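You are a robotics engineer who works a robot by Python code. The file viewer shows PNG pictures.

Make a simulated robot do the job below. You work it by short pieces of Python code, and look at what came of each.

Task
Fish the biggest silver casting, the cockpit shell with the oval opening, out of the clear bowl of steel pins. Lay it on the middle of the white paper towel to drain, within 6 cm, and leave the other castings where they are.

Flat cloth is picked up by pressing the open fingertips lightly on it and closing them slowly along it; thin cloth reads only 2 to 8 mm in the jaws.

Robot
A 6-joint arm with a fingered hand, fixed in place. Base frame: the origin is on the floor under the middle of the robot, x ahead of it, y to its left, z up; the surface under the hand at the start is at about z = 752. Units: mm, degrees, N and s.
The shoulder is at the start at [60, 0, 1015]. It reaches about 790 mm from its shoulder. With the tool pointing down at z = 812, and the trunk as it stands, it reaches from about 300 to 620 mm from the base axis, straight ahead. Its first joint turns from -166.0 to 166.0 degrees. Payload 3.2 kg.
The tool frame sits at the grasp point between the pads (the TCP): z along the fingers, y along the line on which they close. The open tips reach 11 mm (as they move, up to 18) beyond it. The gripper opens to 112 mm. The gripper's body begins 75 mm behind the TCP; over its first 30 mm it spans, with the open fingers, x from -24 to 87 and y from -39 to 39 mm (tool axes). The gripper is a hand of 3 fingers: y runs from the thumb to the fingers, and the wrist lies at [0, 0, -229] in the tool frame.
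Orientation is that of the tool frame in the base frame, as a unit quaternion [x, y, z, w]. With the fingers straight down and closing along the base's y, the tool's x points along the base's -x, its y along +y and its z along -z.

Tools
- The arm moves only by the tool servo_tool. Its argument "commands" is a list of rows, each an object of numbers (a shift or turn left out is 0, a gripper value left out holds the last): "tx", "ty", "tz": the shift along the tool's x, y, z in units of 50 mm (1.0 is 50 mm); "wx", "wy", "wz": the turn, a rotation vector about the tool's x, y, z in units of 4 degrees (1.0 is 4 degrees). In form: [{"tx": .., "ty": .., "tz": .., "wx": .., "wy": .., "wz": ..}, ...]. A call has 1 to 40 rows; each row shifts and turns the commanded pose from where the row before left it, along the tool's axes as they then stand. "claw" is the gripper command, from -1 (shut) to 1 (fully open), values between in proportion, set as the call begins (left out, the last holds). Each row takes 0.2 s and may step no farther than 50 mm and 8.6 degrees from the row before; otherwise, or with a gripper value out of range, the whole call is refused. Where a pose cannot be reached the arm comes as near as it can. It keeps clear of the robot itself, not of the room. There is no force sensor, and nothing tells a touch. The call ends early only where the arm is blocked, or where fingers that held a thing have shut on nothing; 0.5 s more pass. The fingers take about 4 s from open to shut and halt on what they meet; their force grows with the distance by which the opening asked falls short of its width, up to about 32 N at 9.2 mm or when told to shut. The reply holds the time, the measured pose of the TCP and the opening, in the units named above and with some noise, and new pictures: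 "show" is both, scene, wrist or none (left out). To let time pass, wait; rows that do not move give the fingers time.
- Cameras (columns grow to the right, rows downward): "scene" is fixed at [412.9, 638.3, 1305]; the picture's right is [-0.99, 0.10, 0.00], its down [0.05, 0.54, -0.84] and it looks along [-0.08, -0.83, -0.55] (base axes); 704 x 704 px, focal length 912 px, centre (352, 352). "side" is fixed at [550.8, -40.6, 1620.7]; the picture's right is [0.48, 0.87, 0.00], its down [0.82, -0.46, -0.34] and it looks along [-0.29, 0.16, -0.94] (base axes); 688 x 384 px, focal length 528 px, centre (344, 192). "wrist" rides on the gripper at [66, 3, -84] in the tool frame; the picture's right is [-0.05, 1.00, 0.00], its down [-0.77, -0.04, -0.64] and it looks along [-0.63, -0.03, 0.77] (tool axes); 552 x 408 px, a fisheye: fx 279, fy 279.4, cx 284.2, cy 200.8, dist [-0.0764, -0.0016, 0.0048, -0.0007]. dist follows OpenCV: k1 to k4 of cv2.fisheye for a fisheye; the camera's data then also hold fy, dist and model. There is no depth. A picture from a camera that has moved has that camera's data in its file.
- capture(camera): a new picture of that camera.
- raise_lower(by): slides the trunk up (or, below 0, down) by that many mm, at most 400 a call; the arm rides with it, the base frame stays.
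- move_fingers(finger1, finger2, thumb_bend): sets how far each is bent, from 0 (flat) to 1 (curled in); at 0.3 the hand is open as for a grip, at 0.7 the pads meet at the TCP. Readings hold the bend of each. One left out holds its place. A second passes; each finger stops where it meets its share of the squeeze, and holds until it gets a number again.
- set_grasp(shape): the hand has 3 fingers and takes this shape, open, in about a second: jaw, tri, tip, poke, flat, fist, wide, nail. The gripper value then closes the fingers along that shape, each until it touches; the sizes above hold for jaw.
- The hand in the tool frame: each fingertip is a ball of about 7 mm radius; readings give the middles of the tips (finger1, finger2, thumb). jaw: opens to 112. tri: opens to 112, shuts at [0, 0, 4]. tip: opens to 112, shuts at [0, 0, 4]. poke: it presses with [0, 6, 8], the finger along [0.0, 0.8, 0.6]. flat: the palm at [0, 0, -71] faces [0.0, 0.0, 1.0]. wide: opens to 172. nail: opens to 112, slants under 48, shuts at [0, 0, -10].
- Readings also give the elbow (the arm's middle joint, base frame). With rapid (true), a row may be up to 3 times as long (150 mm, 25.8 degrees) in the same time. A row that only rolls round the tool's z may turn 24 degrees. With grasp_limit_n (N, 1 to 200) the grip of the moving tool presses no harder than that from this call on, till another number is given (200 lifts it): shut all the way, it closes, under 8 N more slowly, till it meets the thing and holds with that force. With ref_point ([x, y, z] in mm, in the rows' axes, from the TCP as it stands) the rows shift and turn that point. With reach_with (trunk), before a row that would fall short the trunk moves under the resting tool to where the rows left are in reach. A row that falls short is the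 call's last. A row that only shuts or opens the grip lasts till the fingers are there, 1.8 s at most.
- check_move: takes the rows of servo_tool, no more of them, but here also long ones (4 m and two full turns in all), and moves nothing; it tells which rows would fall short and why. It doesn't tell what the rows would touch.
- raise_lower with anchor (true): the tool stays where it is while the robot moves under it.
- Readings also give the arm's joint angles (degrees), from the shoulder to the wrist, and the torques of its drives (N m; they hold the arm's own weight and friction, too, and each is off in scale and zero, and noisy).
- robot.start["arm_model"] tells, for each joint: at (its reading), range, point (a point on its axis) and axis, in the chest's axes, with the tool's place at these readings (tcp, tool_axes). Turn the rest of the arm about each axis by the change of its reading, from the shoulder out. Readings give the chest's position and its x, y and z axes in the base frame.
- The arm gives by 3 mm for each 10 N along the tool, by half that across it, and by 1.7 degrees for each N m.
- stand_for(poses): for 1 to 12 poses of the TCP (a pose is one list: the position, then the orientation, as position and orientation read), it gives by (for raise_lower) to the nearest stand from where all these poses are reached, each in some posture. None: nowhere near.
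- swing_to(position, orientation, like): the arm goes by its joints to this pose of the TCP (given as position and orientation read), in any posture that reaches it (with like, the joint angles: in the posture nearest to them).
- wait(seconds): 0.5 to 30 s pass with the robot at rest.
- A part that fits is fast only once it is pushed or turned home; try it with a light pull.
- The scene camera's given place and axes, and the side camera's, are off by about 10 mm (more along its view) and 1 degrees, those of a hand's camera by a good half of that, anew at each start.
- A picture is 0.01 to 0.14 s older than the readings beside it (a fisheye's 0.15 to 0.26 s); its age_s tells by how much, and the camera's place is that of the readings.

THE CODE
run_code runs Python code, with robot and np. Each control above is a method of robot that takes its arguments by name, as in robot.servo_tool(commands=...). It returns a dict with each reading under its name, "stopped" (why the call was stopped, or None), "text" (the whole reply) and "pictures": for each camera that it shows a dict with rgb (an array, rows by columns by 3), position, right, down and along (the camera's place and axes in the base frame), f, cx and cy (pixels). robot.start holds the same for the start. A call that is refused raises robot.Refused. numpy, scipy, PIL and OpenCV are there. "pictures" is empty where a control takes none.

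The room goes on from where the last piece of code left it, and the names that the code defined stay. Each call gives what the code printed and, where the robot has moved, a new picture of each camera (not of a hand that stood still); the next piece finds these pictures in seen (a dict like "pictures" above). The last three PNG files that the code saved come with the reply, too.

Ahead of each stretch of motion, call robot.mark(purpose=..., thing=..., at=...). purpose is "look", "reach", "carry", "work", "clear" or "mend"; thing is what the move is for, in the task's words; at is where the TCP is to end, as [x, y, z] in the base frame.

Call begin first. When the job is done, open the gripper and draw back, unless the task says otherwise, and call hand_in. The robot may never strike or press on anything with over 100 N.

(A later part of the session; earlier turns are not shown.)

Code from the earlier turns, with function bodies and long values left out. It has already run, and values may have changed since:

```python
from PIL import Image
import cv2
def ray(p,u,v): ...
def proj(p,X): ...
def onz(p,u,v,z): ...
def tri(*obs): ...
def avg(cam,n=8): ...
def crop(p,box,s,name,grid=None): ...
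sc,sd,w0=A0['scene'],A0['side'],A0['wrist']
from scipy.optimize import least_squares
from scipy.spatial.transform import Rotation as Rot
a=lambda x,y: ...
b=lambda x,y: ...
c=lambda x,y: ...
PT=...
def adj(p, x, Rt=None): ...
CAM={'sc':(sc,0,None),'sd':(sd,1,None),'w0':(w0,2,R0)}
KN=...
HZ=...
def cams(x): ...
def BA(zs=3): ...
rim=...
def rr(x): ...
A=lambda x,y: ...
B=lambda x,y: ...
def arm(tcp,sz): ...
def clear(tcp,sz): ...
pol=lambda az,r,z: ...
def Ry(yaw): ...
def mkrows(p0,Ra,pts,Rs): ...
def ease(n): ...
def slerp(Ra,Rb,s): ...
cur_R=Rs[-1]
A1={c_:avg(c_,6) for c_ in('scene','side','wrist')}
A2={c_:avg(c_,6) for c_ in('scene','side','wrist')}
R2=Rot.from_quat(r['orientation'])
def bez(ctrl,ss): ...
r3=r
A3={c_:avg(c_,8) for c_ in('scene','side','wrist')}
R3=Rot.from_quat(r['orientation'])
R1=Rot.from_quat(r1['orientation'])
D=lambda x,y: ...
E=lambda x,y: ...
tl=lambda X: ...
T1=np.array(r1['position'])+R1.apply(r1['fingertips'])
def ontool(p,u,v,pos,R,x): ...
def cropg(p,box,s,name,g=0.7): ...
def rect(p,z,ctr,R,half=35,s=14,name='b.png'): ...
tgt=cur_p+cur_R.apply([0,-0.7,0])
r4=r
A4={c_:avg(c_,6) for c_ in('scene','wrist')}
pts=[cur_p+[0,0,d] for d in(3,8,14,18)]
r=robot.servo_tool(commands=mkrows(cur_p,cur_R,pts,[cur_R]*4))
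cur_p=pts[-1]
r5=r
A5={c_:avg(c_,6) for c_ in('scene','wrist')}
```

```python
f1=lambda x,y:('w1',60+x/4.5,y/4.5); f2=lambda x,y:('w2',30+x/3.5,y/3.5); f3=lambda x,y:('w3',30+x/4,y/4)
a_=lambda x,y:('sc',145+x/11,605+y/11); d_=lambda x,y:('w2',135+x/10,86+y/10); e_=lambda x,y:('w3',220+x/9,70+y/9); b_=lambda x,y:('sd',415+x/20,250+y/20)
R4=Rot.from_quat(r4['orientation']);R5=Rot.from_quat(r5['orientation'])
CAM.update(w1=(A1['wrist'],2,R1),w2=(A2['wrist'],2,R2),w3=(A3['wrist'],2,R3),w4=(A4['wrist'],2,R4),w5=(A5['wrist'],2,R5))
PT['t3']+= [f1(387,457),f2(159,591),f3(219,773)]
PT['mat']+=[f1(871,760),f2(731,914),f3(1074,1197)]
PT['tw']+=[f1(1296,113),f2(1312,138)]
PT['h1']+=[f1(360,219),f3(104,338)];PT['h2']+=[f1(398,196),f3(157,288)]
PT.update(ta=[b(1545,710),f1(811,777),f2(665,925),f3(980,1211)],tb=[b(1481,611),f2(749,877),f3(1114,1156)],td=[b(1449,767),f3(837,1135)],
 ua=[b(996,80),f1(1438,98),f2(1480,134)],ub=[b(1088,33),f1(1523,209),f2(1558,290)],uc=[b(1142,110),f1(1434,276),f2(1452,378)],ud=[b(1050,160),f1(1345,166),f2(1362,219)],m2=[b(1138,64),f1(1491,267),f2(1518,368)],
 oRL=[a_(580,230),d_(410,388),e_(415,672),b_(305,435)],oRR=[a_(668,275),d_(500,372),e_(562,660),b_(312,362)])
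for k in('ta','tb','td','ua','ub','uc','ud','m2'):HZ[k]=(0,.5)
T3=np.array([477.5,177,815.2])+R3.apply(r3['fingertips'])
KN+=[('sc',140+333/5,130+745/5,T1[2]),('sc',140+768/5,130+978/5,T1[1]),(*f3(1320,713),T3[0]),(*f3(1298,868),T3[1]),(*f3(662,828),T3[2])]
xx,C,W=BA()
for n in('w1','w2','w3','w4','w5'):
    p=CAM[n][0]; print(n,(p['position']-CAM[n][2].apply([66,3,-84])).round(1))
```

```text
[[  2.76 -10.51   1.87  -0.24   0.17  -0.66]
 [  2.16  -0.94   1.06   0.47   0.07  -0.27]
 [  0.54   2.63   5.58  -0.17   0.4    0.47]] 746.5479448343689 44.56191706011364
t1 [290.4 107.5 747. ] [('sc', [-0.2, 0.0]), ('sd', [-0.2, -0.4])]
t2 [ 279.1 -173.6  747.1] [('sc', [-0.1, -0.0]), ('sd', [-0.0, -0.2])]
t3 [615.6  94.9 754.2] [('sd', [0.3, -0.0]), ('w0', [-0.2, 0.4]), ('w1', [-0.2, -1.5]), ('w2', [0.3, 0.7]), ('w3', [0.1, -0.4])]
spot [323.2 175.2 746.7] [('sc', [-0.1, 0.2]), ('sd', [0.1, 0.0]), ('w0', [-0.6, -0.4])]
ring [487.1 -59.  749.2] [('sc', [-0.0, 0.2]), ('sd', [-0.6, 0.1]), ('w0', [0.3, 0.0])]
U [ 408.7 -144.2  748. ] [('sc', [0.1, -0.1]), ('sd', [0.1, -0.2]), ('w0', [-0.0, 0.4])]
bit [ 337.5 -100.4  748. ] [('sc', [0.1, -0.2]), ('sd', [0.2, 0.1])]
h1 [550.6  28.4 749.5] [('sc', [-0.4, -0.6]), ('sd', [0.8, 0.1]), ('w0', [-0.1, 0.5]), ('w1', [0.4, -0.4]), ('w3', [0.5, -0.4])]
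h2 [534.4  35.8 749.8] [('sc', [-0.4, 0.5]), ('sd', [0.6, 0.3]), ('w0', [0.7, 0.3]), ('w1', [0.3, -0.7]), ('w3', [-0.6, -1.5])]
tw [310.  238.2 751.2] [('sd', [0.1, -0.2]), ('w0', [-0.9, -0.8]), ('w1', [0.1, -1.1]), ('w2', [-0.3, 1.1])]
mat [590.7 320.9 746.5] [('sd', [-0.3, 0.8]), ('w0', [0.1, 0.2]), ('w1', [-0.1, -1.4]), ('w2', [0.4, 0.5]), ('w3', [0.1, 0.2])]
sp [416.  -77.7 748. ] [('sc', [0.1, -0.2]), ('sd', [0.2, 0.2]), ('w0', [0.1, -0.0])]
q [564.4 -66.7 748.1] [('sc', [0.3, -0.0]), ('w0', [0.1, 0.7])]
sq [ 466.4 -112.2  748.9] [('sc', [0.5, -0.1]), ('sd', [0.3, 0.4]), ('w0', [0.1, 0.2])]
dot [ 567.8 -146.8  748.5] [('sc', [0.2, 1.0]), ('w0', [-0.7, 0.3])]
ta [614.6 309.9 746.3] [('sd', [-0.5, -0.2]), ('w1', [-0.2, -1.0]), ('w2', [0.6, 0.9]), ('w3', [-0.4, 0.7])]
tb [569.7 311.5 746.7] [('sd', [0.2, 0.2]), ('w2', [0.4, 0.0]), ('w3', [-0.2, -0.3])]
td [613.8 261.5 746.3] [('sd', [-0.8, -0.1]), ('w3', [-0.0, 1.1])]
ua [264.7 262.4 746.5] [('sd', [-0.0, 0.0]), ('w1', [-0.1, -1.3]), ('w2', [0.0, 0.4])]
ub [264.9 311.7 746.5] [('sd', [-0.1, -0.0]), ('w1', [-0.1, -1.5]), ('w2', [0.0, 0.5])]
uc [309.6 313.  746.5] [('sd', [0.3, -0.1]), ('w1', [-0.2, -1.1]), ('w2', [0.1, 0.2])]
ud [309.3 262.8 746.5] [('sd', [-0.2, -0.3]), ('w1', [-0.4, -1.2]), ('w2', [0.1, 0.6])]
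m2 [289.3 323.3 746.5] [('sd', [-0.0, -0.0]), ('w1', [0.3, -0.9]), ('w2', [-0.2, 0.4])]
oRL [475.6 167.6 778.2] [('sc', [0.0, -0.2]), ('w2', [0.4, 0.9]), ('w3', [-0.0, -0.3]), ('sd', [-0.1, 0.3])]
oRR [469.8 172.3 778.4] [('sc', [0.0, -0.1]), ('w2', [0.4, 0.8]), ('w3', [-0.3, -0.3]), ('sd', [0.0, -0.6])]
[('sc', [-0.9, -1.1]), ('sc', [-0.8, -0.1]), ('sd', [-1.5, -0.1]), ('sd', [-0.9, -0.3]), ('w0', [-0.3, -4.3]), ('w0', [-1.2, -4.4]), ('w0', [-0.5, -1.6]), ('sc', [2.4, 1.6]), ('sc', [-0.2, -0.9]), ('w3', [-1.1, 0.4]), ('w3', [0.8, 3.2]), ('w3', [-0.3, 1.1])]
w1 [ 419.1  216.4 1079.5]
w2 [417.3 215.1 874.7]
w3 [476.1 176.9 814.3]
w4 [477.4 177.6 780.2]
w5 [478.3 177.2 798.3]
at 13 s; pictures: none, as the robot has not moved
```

```python
G=lambda x,y:(C['sc'],110+x/6,560+y/6); H4=lambda x,y:(C['w4'],200+x/7,130+y/7); H5=lambda x,y:(C['w5'],200+x/7,130+y/7)
ref=np.array([478,176.5,0]); 
def tl(X): 
    v=cur_R.inv().apply(np.array(X)-ref); return np.array([v[0],v[1],X[2]]).round(1)
for nm,o in [('f2',[G(550,628),H4(865,630)]),('th',[G(388,440),H4(230,523)]),('FL',[G(305,593),H4(468,840)]),('FR',[G(410,662),H4(665,838)]),('FRb',[G(432,698),H4(760,770)])]:
    X,e=tri(*o);print(nm,X,e,tl(X))
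print([tl(t) for t in np.array([477.8,177.7,780.8])+R4.apply(r4['fingertips'])])
def ony(o_,y):
    o,d=ray(C[o_[0]],*o_[1:]); n=cur_R.apply([0,1,0]); return tl(o+d*(y-(o-ref)@n)/(d@n))
print('oR',tl(W['oRL']),tl(W['oRR']))
print('edges w3',[tl(onz(C['w3'],220+x/9,100+y/9,770)) for x,y in[(752,400),(740,280),(738,560),(715,700),(718,840),(360,860),(255,330),(275,550),(365,760)]])
for y in(11,12,13,14): print(y,'bottom',[ony(a_(*q),y) for q in[(380,780),(600,585),(700,535),(790,455)]],'w2',[ony(d_(*q),y) for q in[(685,400),(690,520)]])
for y in(9,10,11): print(y,'highlight',[ony(a_(*q),y) for q in[(420,670),(600,535),(700,465),(780,380)]])
print('now',[tl(onz(*H5(*q),778.3)) for q in[(465,220),(598,207),(425,103),(595,92),(550,570)]],[tl(onz(*G(*q),776)) for q in[(315,585),(420,652)]],[tl(onz(*G(*q),776)) for q in[(305,593),(410,662)]])
def over(p,cam,box,s,name,circ,g=.7):
    q=(255*(p['rgb']/255.)**g).astype(np.uint8); im=np.array(Image.fromarray(q).crop(box).resize(((box[2]-box[0])*s,(box[3]-box[1])*s),Image.LANCZOS))
    for (cx,cy,z,rad) in circ:
        t=np.linspace(0,6.283,60); uv=(proj(cam,np.c_[cx+rad*np.cos(t),cy+rad*np.sin(t),z+0*t])-box[:2])*s
        for u,v in uv: cv2.circle(im,(int(u),int(v)),2,(255,0,0),-1)
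    Image.fromarray(im).save(name)
s_=least_squares(lambda x:[np.linalg.norm(onz(C[n],u,v,x[2])[:2]-x[:2])-x[3] for n,u,v in rim],[480,180,850,90]);print(s_.x,tl(s_.x[:3]))
bx,by=s_.x[:2]; circ=[(bx,by,752,24),(bx,by,764,17),(bx,by,768,6)]
over(sc,C['sc'],(145,605,235,704),11,'a.png',circ); over(A3['wrist'],C['w3'],(220,100,340,220),9,'b.png',circ); over(A2['wrist'],C['w2'],(145,86,245,186),10,'c.png',circ)
```

```text
f2 [472.4 199.2 774.3] [0.1, 0.1] [-13.6  19.  774.3]
th [493.3 168.1 773.3] [0.6, 0.6] [ -3.6 -17.1 773.3]
FL [500.7 193.5 777.3] [0.0, 0.0] [-27.7  -6.2 777.3]
FR [489.9 202.8 776.5] [1.9, 1.9] [-27.7   8.1 776.5]
FRb [486.1 205.9 772.2] [0.2, 0.2] [-27.6  13.  772.2]
[array([  8.6,  20.6, 777. ]), array([-10.5,  18.9, 777. ]), array([ -1.2, -16.6, 777.8])]
oR [  8.3  -4.  778.2] [  8.6   3.5 778.4]
edges w3 [array([  2.9,  13.8, 770. ]), array([ 10.3,  13.3, 770. ]), array([ -7.5,  12.7, 770. ]), array([-17.1,  11.2, 770. ]), array([-27.7,  11.1, 770. ]), array([-27.9, -11.2, 770. ]), array([  9. , -13.1, 770. ]), array([ -5.1, -13.7, 770. ]), array([-20.3, -10.1, 770. ])]
11 bottom [array([-27.8,  11. , 771.4]), array([ -7.5,  11. , 769.2]), array([  1.6,  11. , 764.8]), array([ 10.4,  11. , 763.8])] w2 [array([ -1.8,  11. , 761.5]), array([-10. ,  11. , 766.1])]
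12 bottom [array([-28.7,  12. , 773.1]), array([ -8.4,  12. , 770.8]), array([7.000e-01, 1.200e+01, 7.664e+02]), array([  9.5,  12. , 765.4])] w2 [array([-6.000e-01,  1.200e+01,  7.644e+02]), array([ -8.7,  12. , 768.9])]
13 bottom [array([-29.5,  13. , 774.7]), array([ -9.3,  13. , 772.5]), array([-2.000e-01,  1.300e+01,  7.681e+02]), array([  8.5,  13. , 767.1])] w2 [array([6.000e-01, 1.300e+01, 7.673e+02]), array([ -7.4,  13. , 771.7])]
14 bottom [array([-30.3,  14. , 776.3]), array([-10.2,  14. , 774.1]), array([ -1.2,  14. , 769.7]), array([  7.6,  14. , 768.7])] w2 [array([  1.8,  14. , 770.2]), array([ -6.1,  14. , 774.6])]
9 highlight [array([-21.6,   9. , 774.2]), array([ -5.2,   9. , 770.3]), array([  4.2,   9. , 767.7]), array([ 12.2,   9. , 768.1])]
10 highlight [array([-22.5,  10. , 775.8]), array([ -6.1,  10. , 771.9]), array([  3.3,  10. , 769.3]), array([ 11.2,  10. , 769.7])]
11 highlight [array([-23.3,  11. , 777.4]), array([ -7. ,  11. , 773.6]), array([  2.4,  11. , 770.9]), array([ 10.3,  11. , 771.4])]
now [array([  7.2,  -4.3, 778.3]), array([  7.6,   3.6, 778.3]), array([ 15.2,  -5.9, 778.3]), array([ 15.2,   3.8, 778.3]), array([-20.3,  -1.2, 778.3])] [array([-25.5,  -6.8, 776. ]), array([-25.6,   9.9, 776. ])] [array([-27.,  -7., 776.]), array([-27.2,   9.9, 776. ])]
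[485.27473491 183.63028814 839.74271065  98.99729837] [-10.1  -0.9 839.7]
at 13 s; pictures: a.png, b.png, c.png
```

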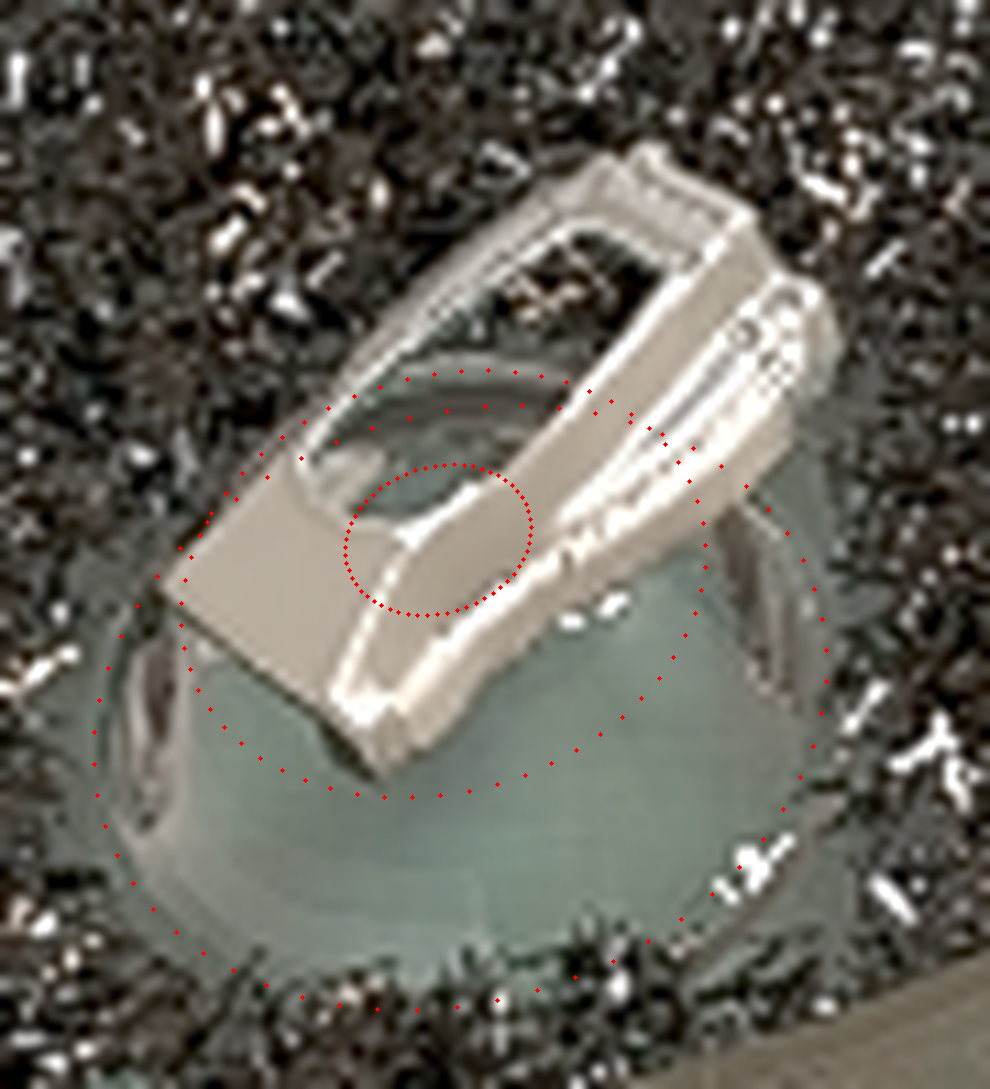

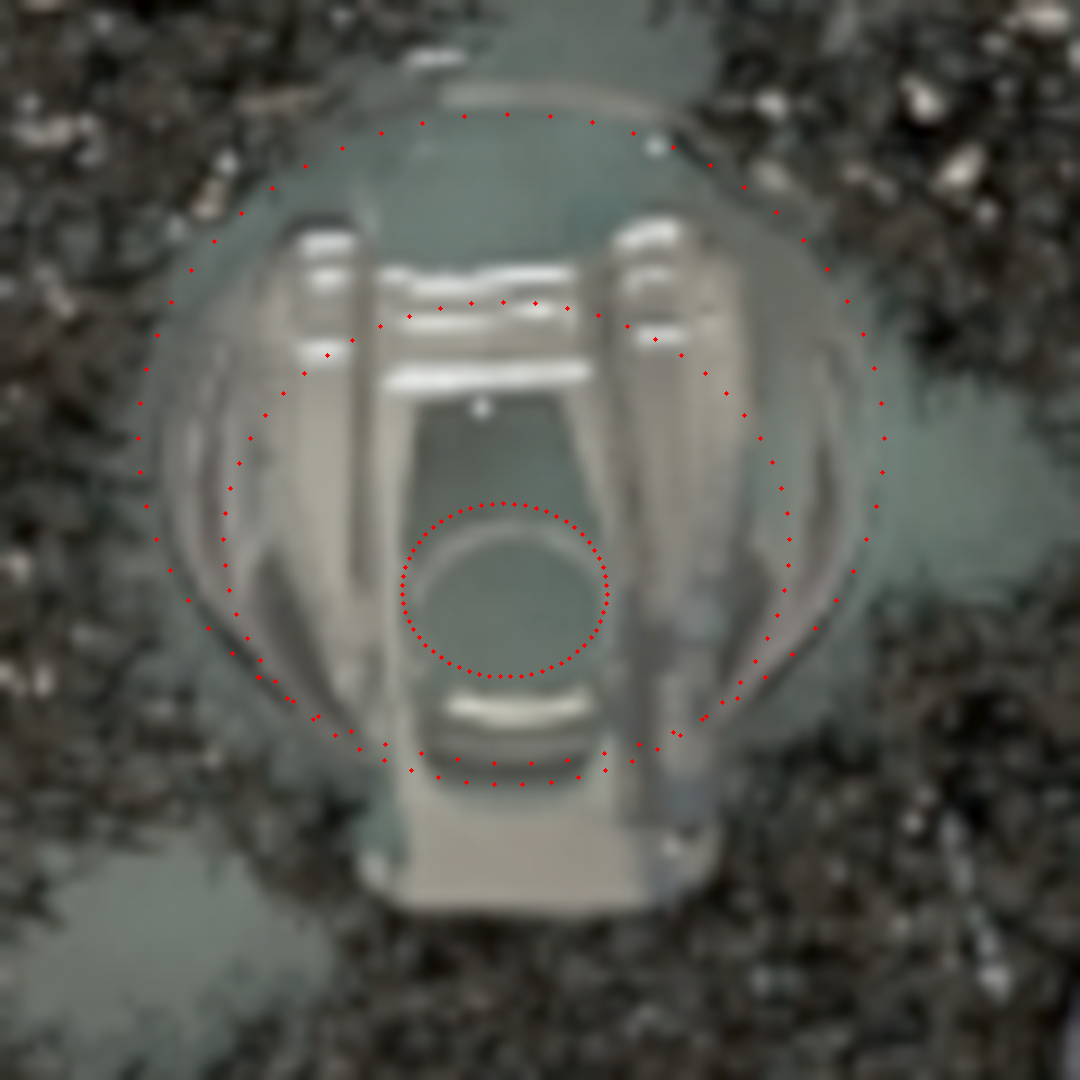

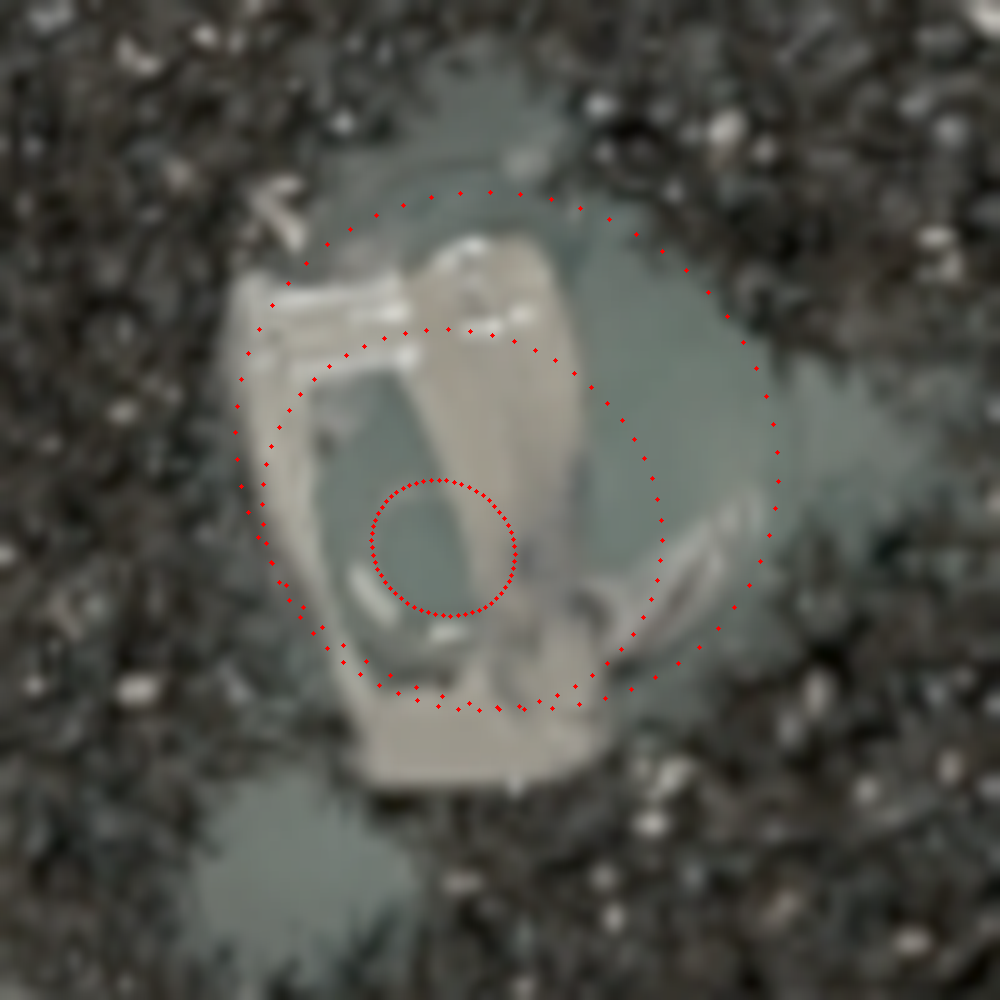

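```python
cur_p=np.array([477.9,176.5,797.4])
tgt=cur_p+cur_R.apply([4,0,0]); tgt[2]=775.3
robot.mark(purpose="mend",thing="cockpit shell casting",at=tgt.round(1).tolist())
fr=[.15,.4,.65,.85,1,1,1,1,1,1]; dz=[0,.3,.8,1.8,3.5,7.5,13,18,21,22.1]
pts=[np.r_[(cur_p+(tgt-cur_p)*f)[:2],cur_p[2]-d] for f,d in zip(fr,dz)]
r=robot.servo_tool(commands=mkrows(cur_p,cur_R,pts,[cur_R]*10),claw=-0.3); cur_p=pts[-1]; print(r['position'],r['width'],r['stopped'],r['fingertips'])
A6a={c_:avg(c_,4) for c_ in('scene','wrist')}
if r['stopped'] is None:
    r=robot.servo_tool(commands=[{},{}],claw=-1,grasp_limit_n=5); print(r['text'])
r6=r
A6={c_:avg(c_,6) for c_ in('scene','wrist')}
cropg(A6['wrist'],(200,130,360,280),7,'a.png')
cropg(A6['scene'],(110,560,280,704),6,'b.png')
cropg(A6a['scene'],(110,560,280,704),6,'c.png')
```

```text
[476.8, 173.6, 776.4] 37.8 None [[9.6, 26.0, 5.8], [-10.7, 26.1, 3.7], [0.5, -26.5, 4.3]]
clock: 17.9
position: [476.3, 173.6, 775.8]
orientation: [-0.417, 0.909, 0.001, 0.001]
width: 16.3
shape: jaw
bend: [0.72, 0.59, 0.64]
fingertips: [[10.3, 4.3, 3.1], [-9.8, 22.4, 4.1], [0.1, -15.5, 3.7]]
joint angles: [-22.4, 33.0, 0.0, 72.1, -26.1, 89.0, -143.0]
joint torques: [-0.35, -12.78, -0.39, -3.29, 0.13, 0.1, -0.06]
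elbow: [235.8, 70.4, 1037.7]
joints allow a turn about the tool's z of: [310.0, -30.0]
trunk travel left (down, up): [-293.0, 297.0]
chest position: [-0.8, 0.3, 809.8]
chest axes: [[1.0, -0.0001, 0.0001], [0.0001, 1.0, 0.0], [-0.0001, 0.0, 1.0]]
at 18 s; pictures: scene, wrist, side, a.png, b.png, c.png
```

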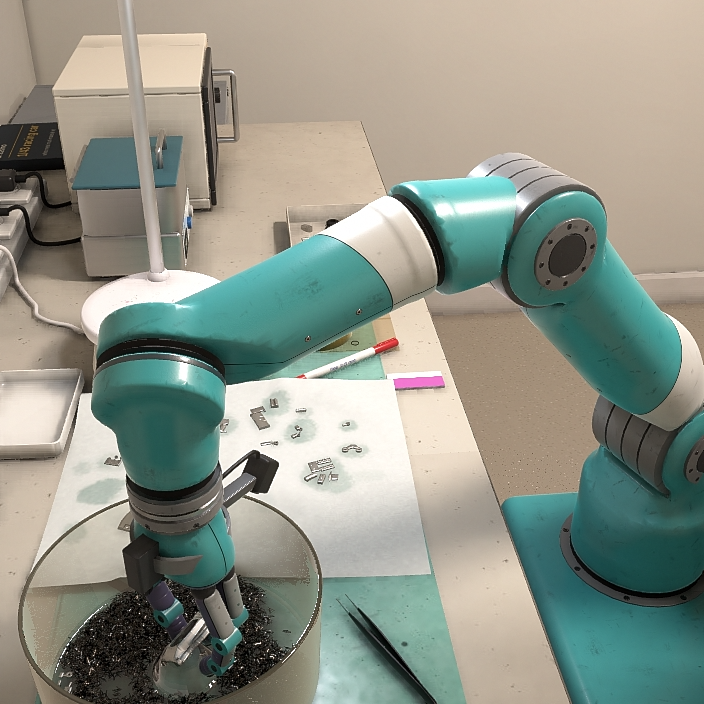

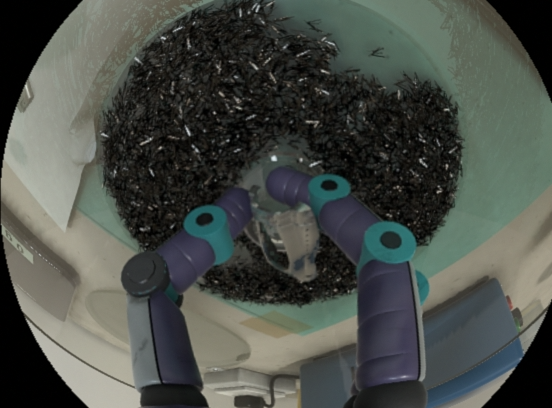

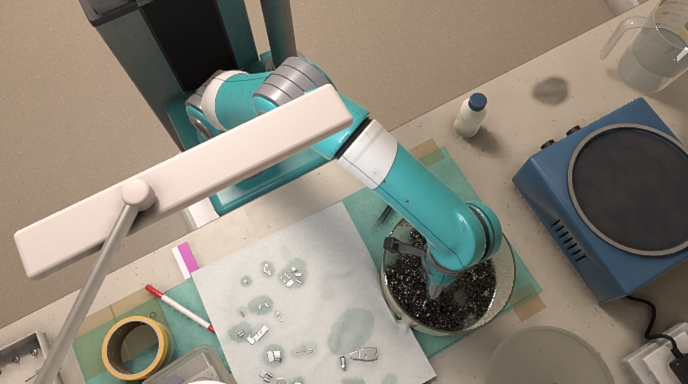

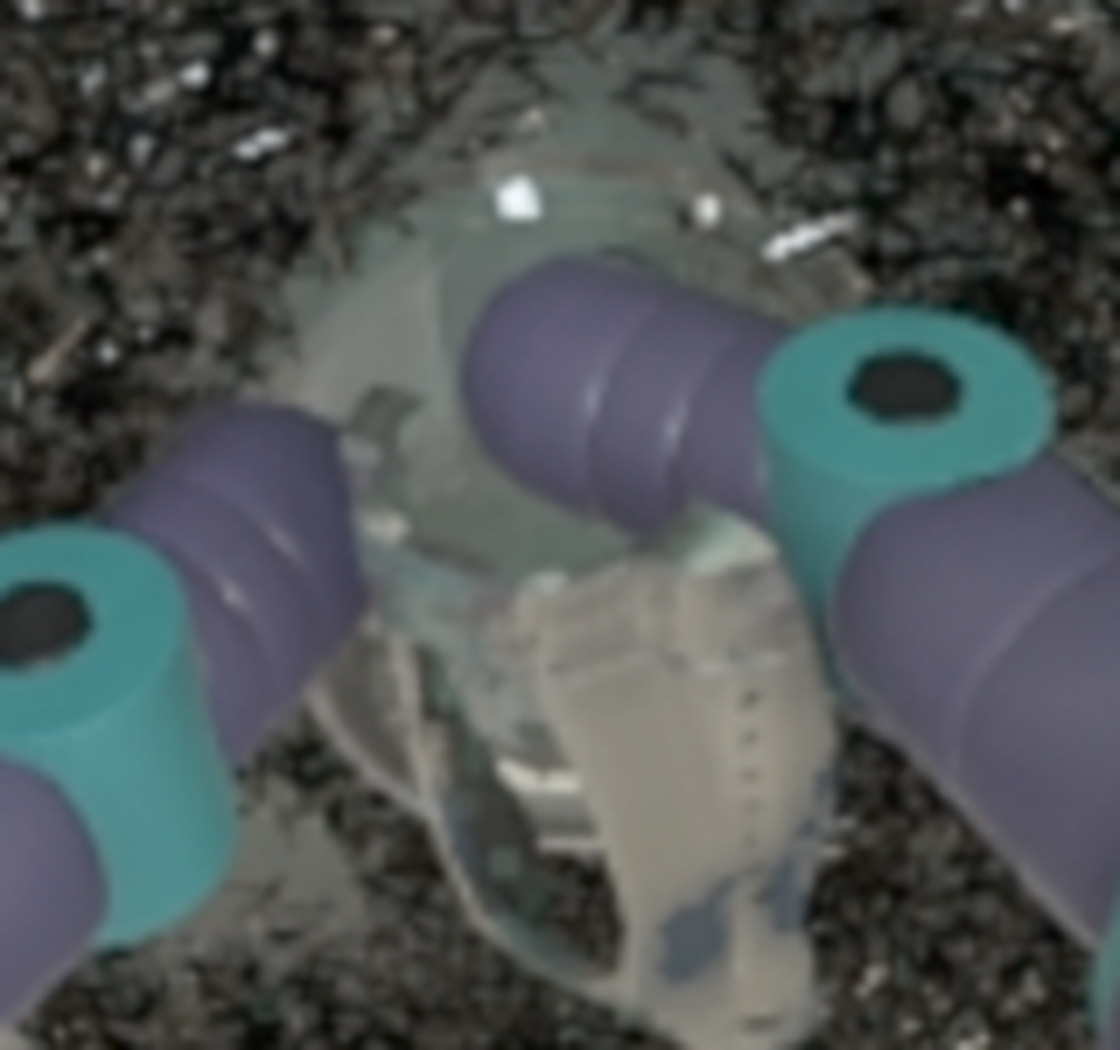

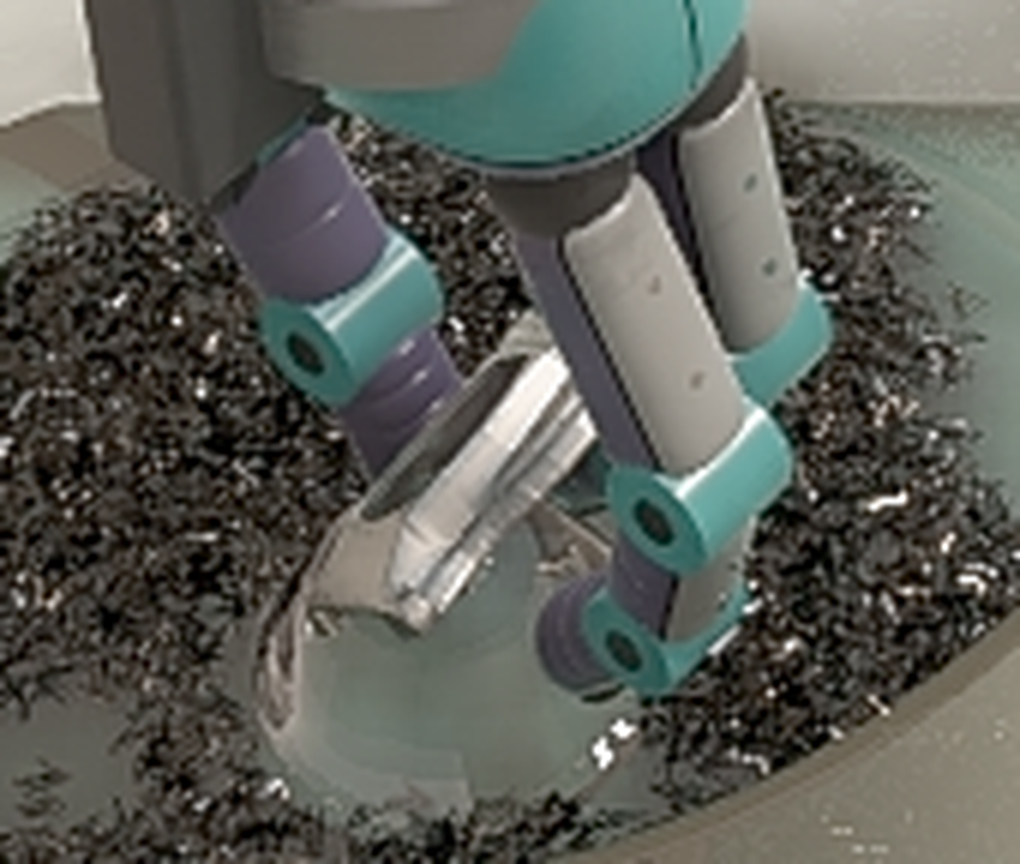

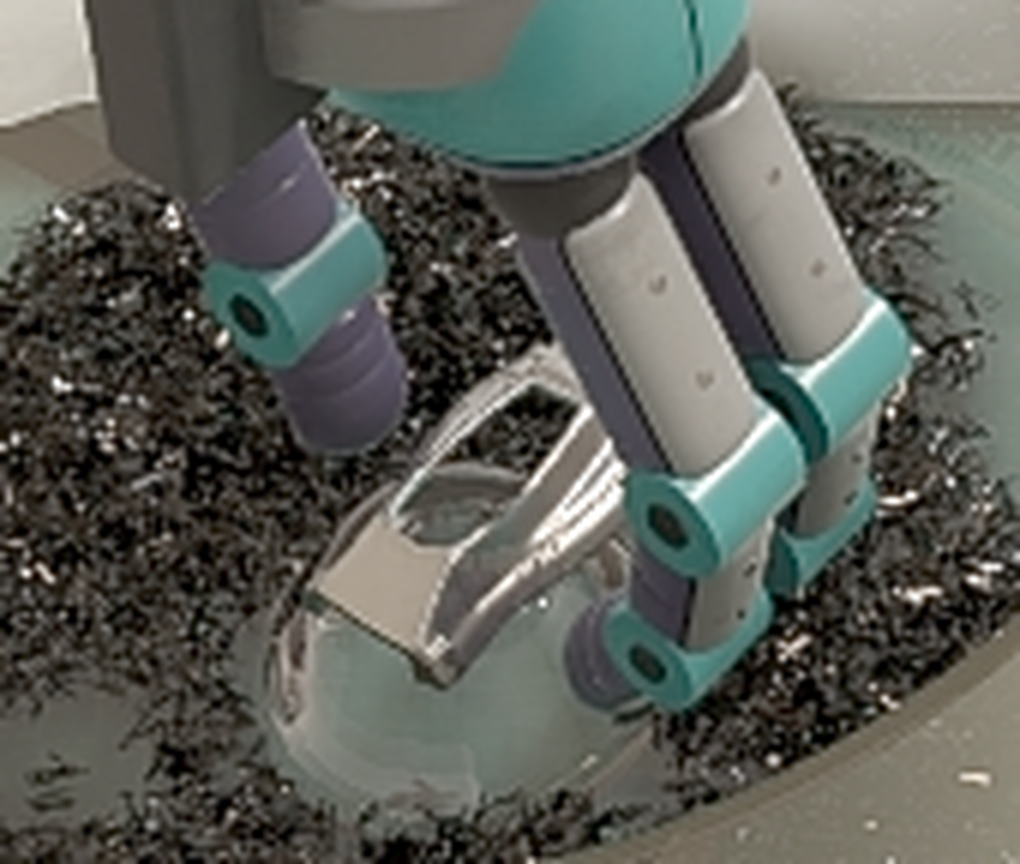

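```python
A6={c_:avg(c_,12) for c_ in('scene','wrist','side')}
cropg(A6['wrist'],(225,165,345,295),9,'a.png',.8)
cropg(A6['scene'],(145,600,235,700),11,'b.png',.9)
cropg(A6a['wrist'],(200,130,360,290),7,'c.png',.8)
```

```text
at 18 s; pictures: a.png, b.png, c.png
```

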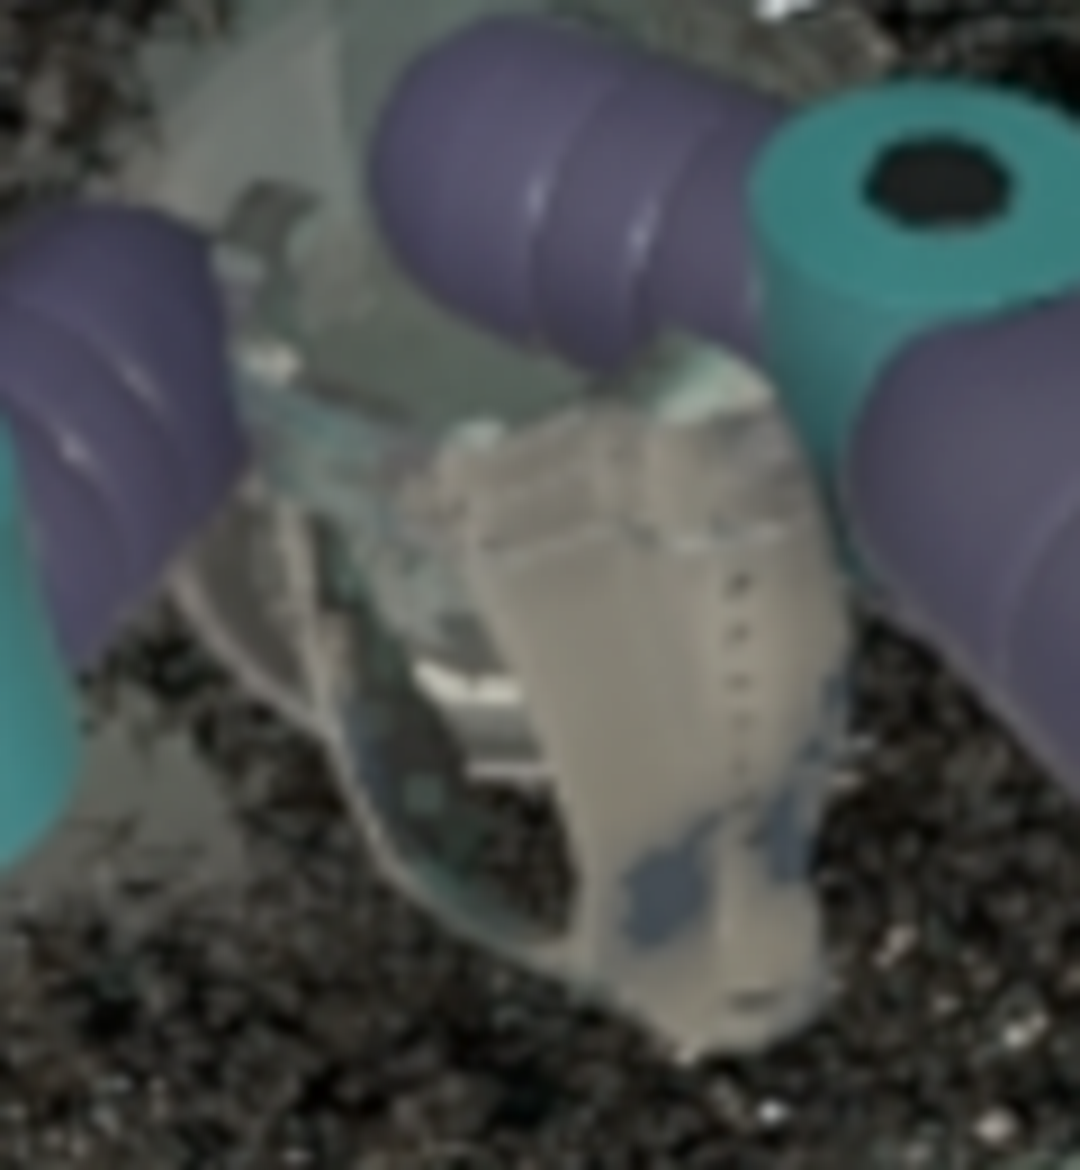

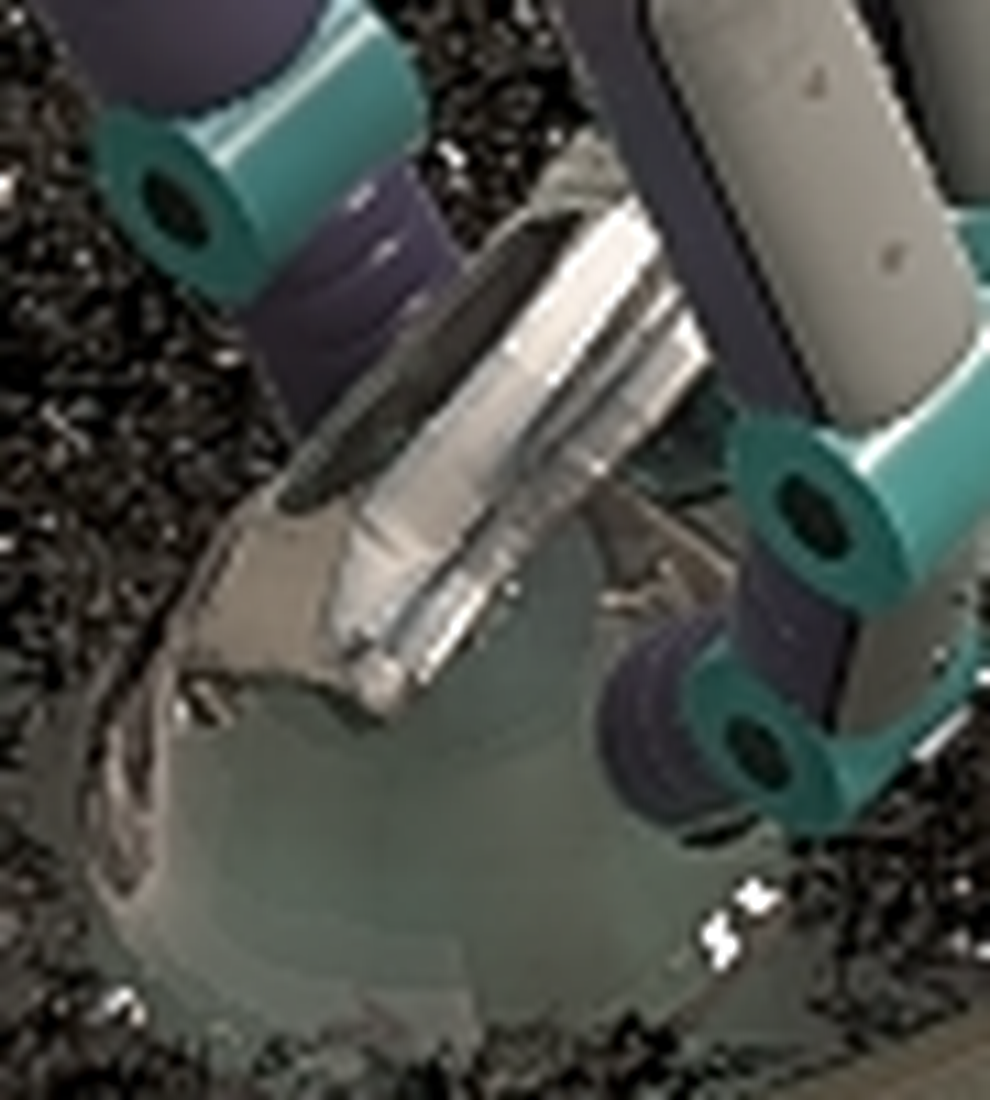

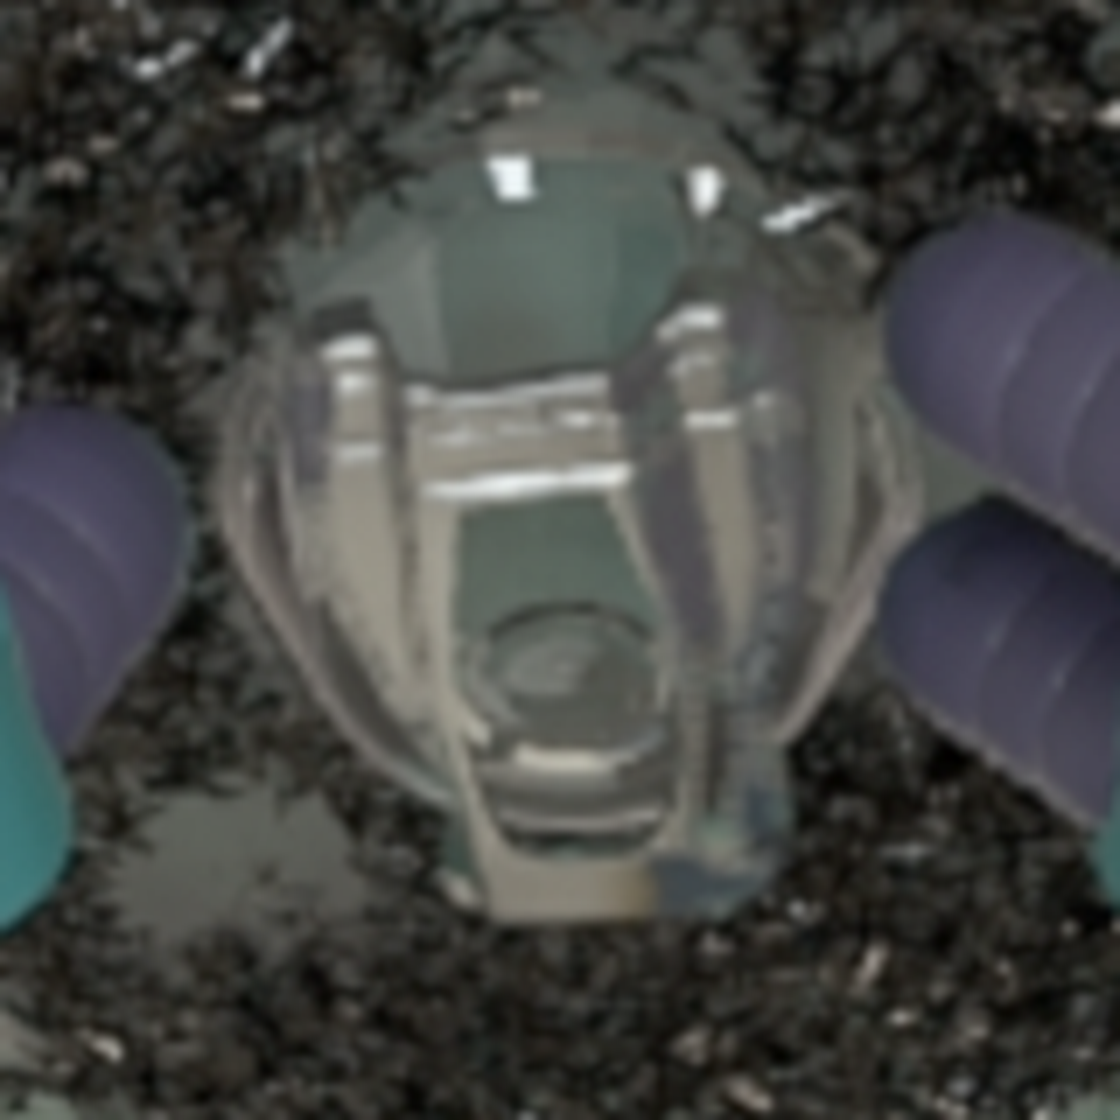

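```python
robot.mark(purpose="mend",thing="cockpit shell casting",at=cur_p.round(1).tolist())
r=robot.move_fingers(finger1=0.58); print(r['text']); r7=r
A7={c_:avg(c_,8) for c_ in('scene','wrist')}
cropg(A7['wrist'],(200,130,360,290),7,'a.png',.8)
cropg(A7['scene'],(145,600,235,700),11,'b.png',.9)
```

```text
clock: 18.9
position: [476.3, 173.6, 775.9]
orientation: [-0.417, 0.909, 0.001, 0.001]
width: 10.0
shape: fingers
bend: [0.7, 0.59, 0.64]
fingertips: [[10.2, 8.4, 3.4], [-9.8, 22.4, 4.1], [0.1, -15.5, 3.7]]
joint angles: [-22.5, 32.9, 0.0, 72.1, -26.1, 89.1, -143.0]
joint torques: [-0.38, -12.2, -0.39, -3.2, 0.23, 0.07, -0.08]
elbow: [235.8, 70.4, 1037.7]
trunk travel left (down, up): [-293.0, 297.0]
chest position: [-0.8, 0.3, 809.8]
chest axes: [[1.0, 0.0, 0.0001], [0.0, 1.0, 0.0], [-0.0001, 0.0, 1.0]]
at 19 s; pictures: scene, wrist, side, a.png, b.png
```

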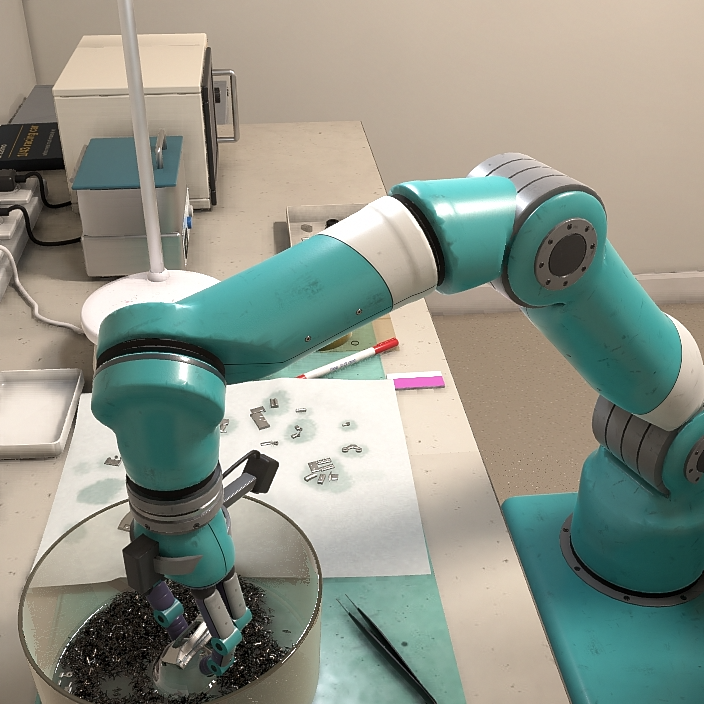

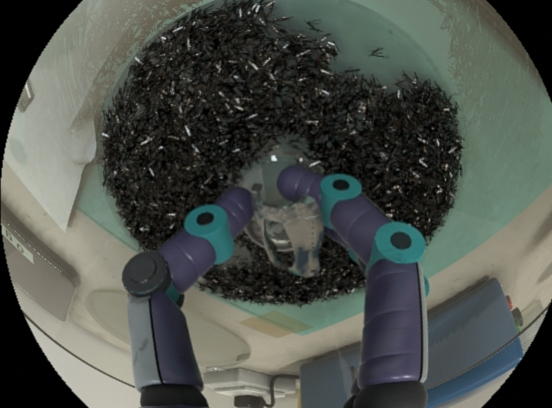

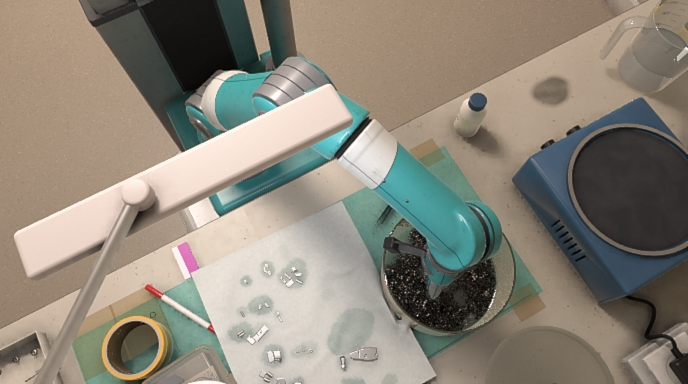

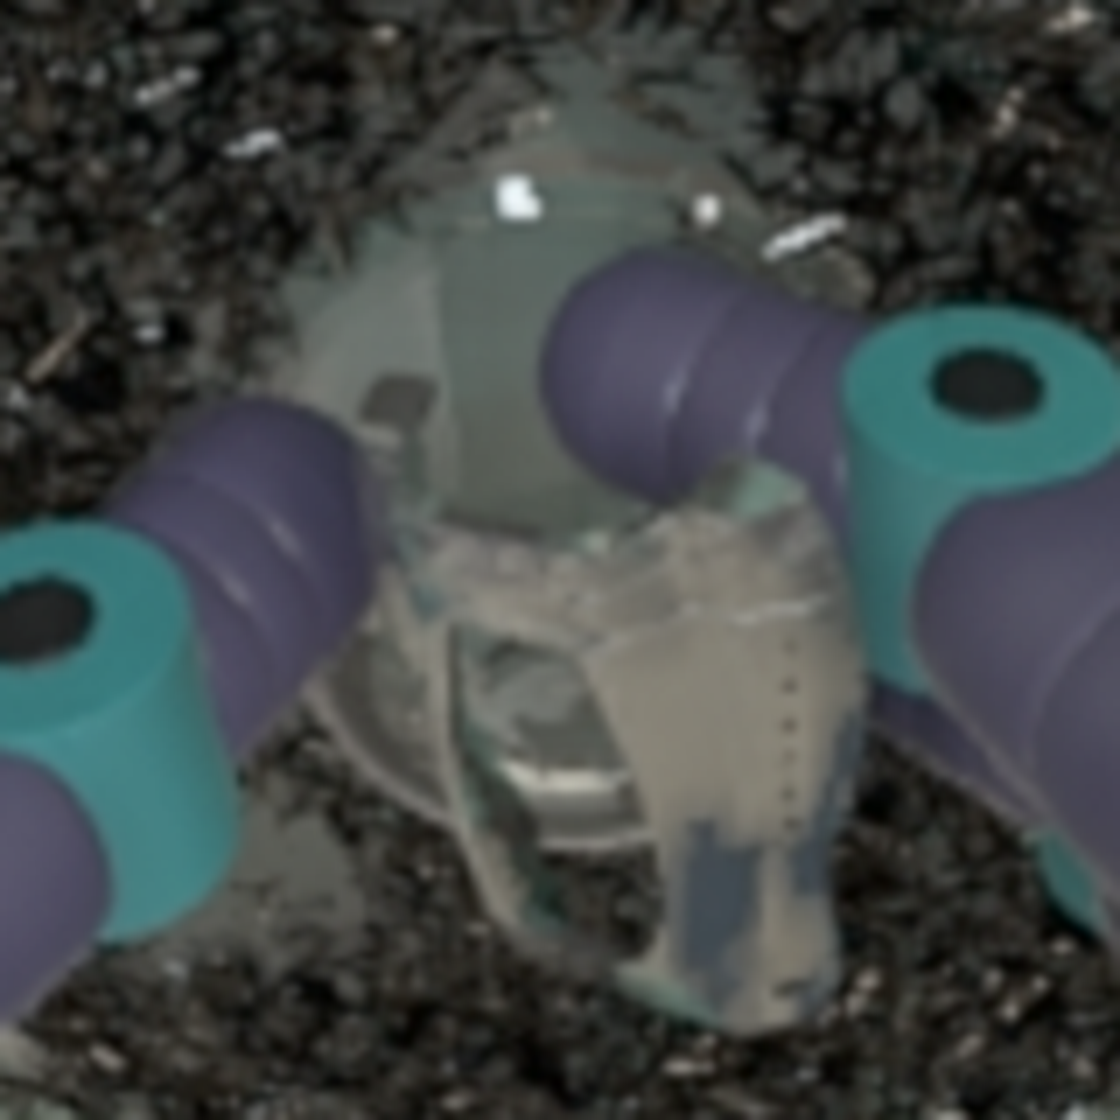

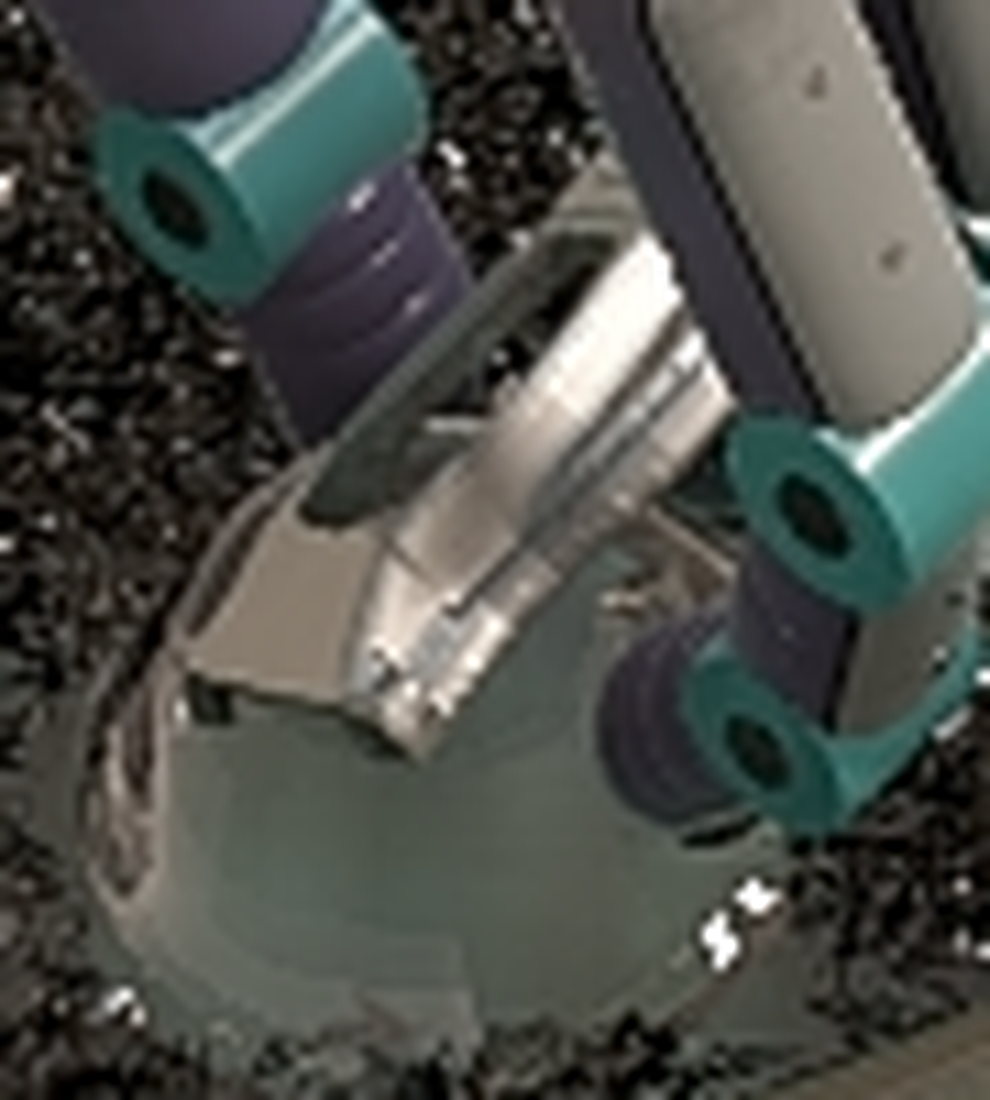

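```python
r=robot.wait(seconds=1.5); print(r['text']); r7=r
A7={c_:avg(c_,8) for c_ in('scene','wrist')}
cropg(A7['wrist'],(200,130,360,290),7,'a.png',.8)
cropg(A7['scene'],(145,600,235,700),11,'b.png',.9)
```

```text
clock: 20.5
position: [476.2, 173.6, 775.9]
orientation: [-0.417, 0.909, 0.001, 0.001]
width: 10.8
shape: fingers
bend: [0.69, 0.59, 0.64]
fingertips: [[9.9, 9.3, 2.9], [-9.8, 22.4, 4.1], [0.1, -15.5, 3.7]]
joint angles: [-22.5, 32.9, 0.0, 72.1, -26.1, 89.1, -143.0]
joint torques: [-0.38, -12.26, -0.42, -3.23, 0.21, 0.07, -0.08]
elbow: [235.8, 70.4, 1037.7]
trunk travel left (down, up): [-293.0, 297.0]
chest position: [-0.8, 0.3, 809.8]
chest axes: [[1.0, 0.0, 0.0001], [0.0, 1.0, 0.0], [-0.0001, 0.0, 1.0]]
at 21 s; pictures: scene, wrist, side, a.png, b.png
```

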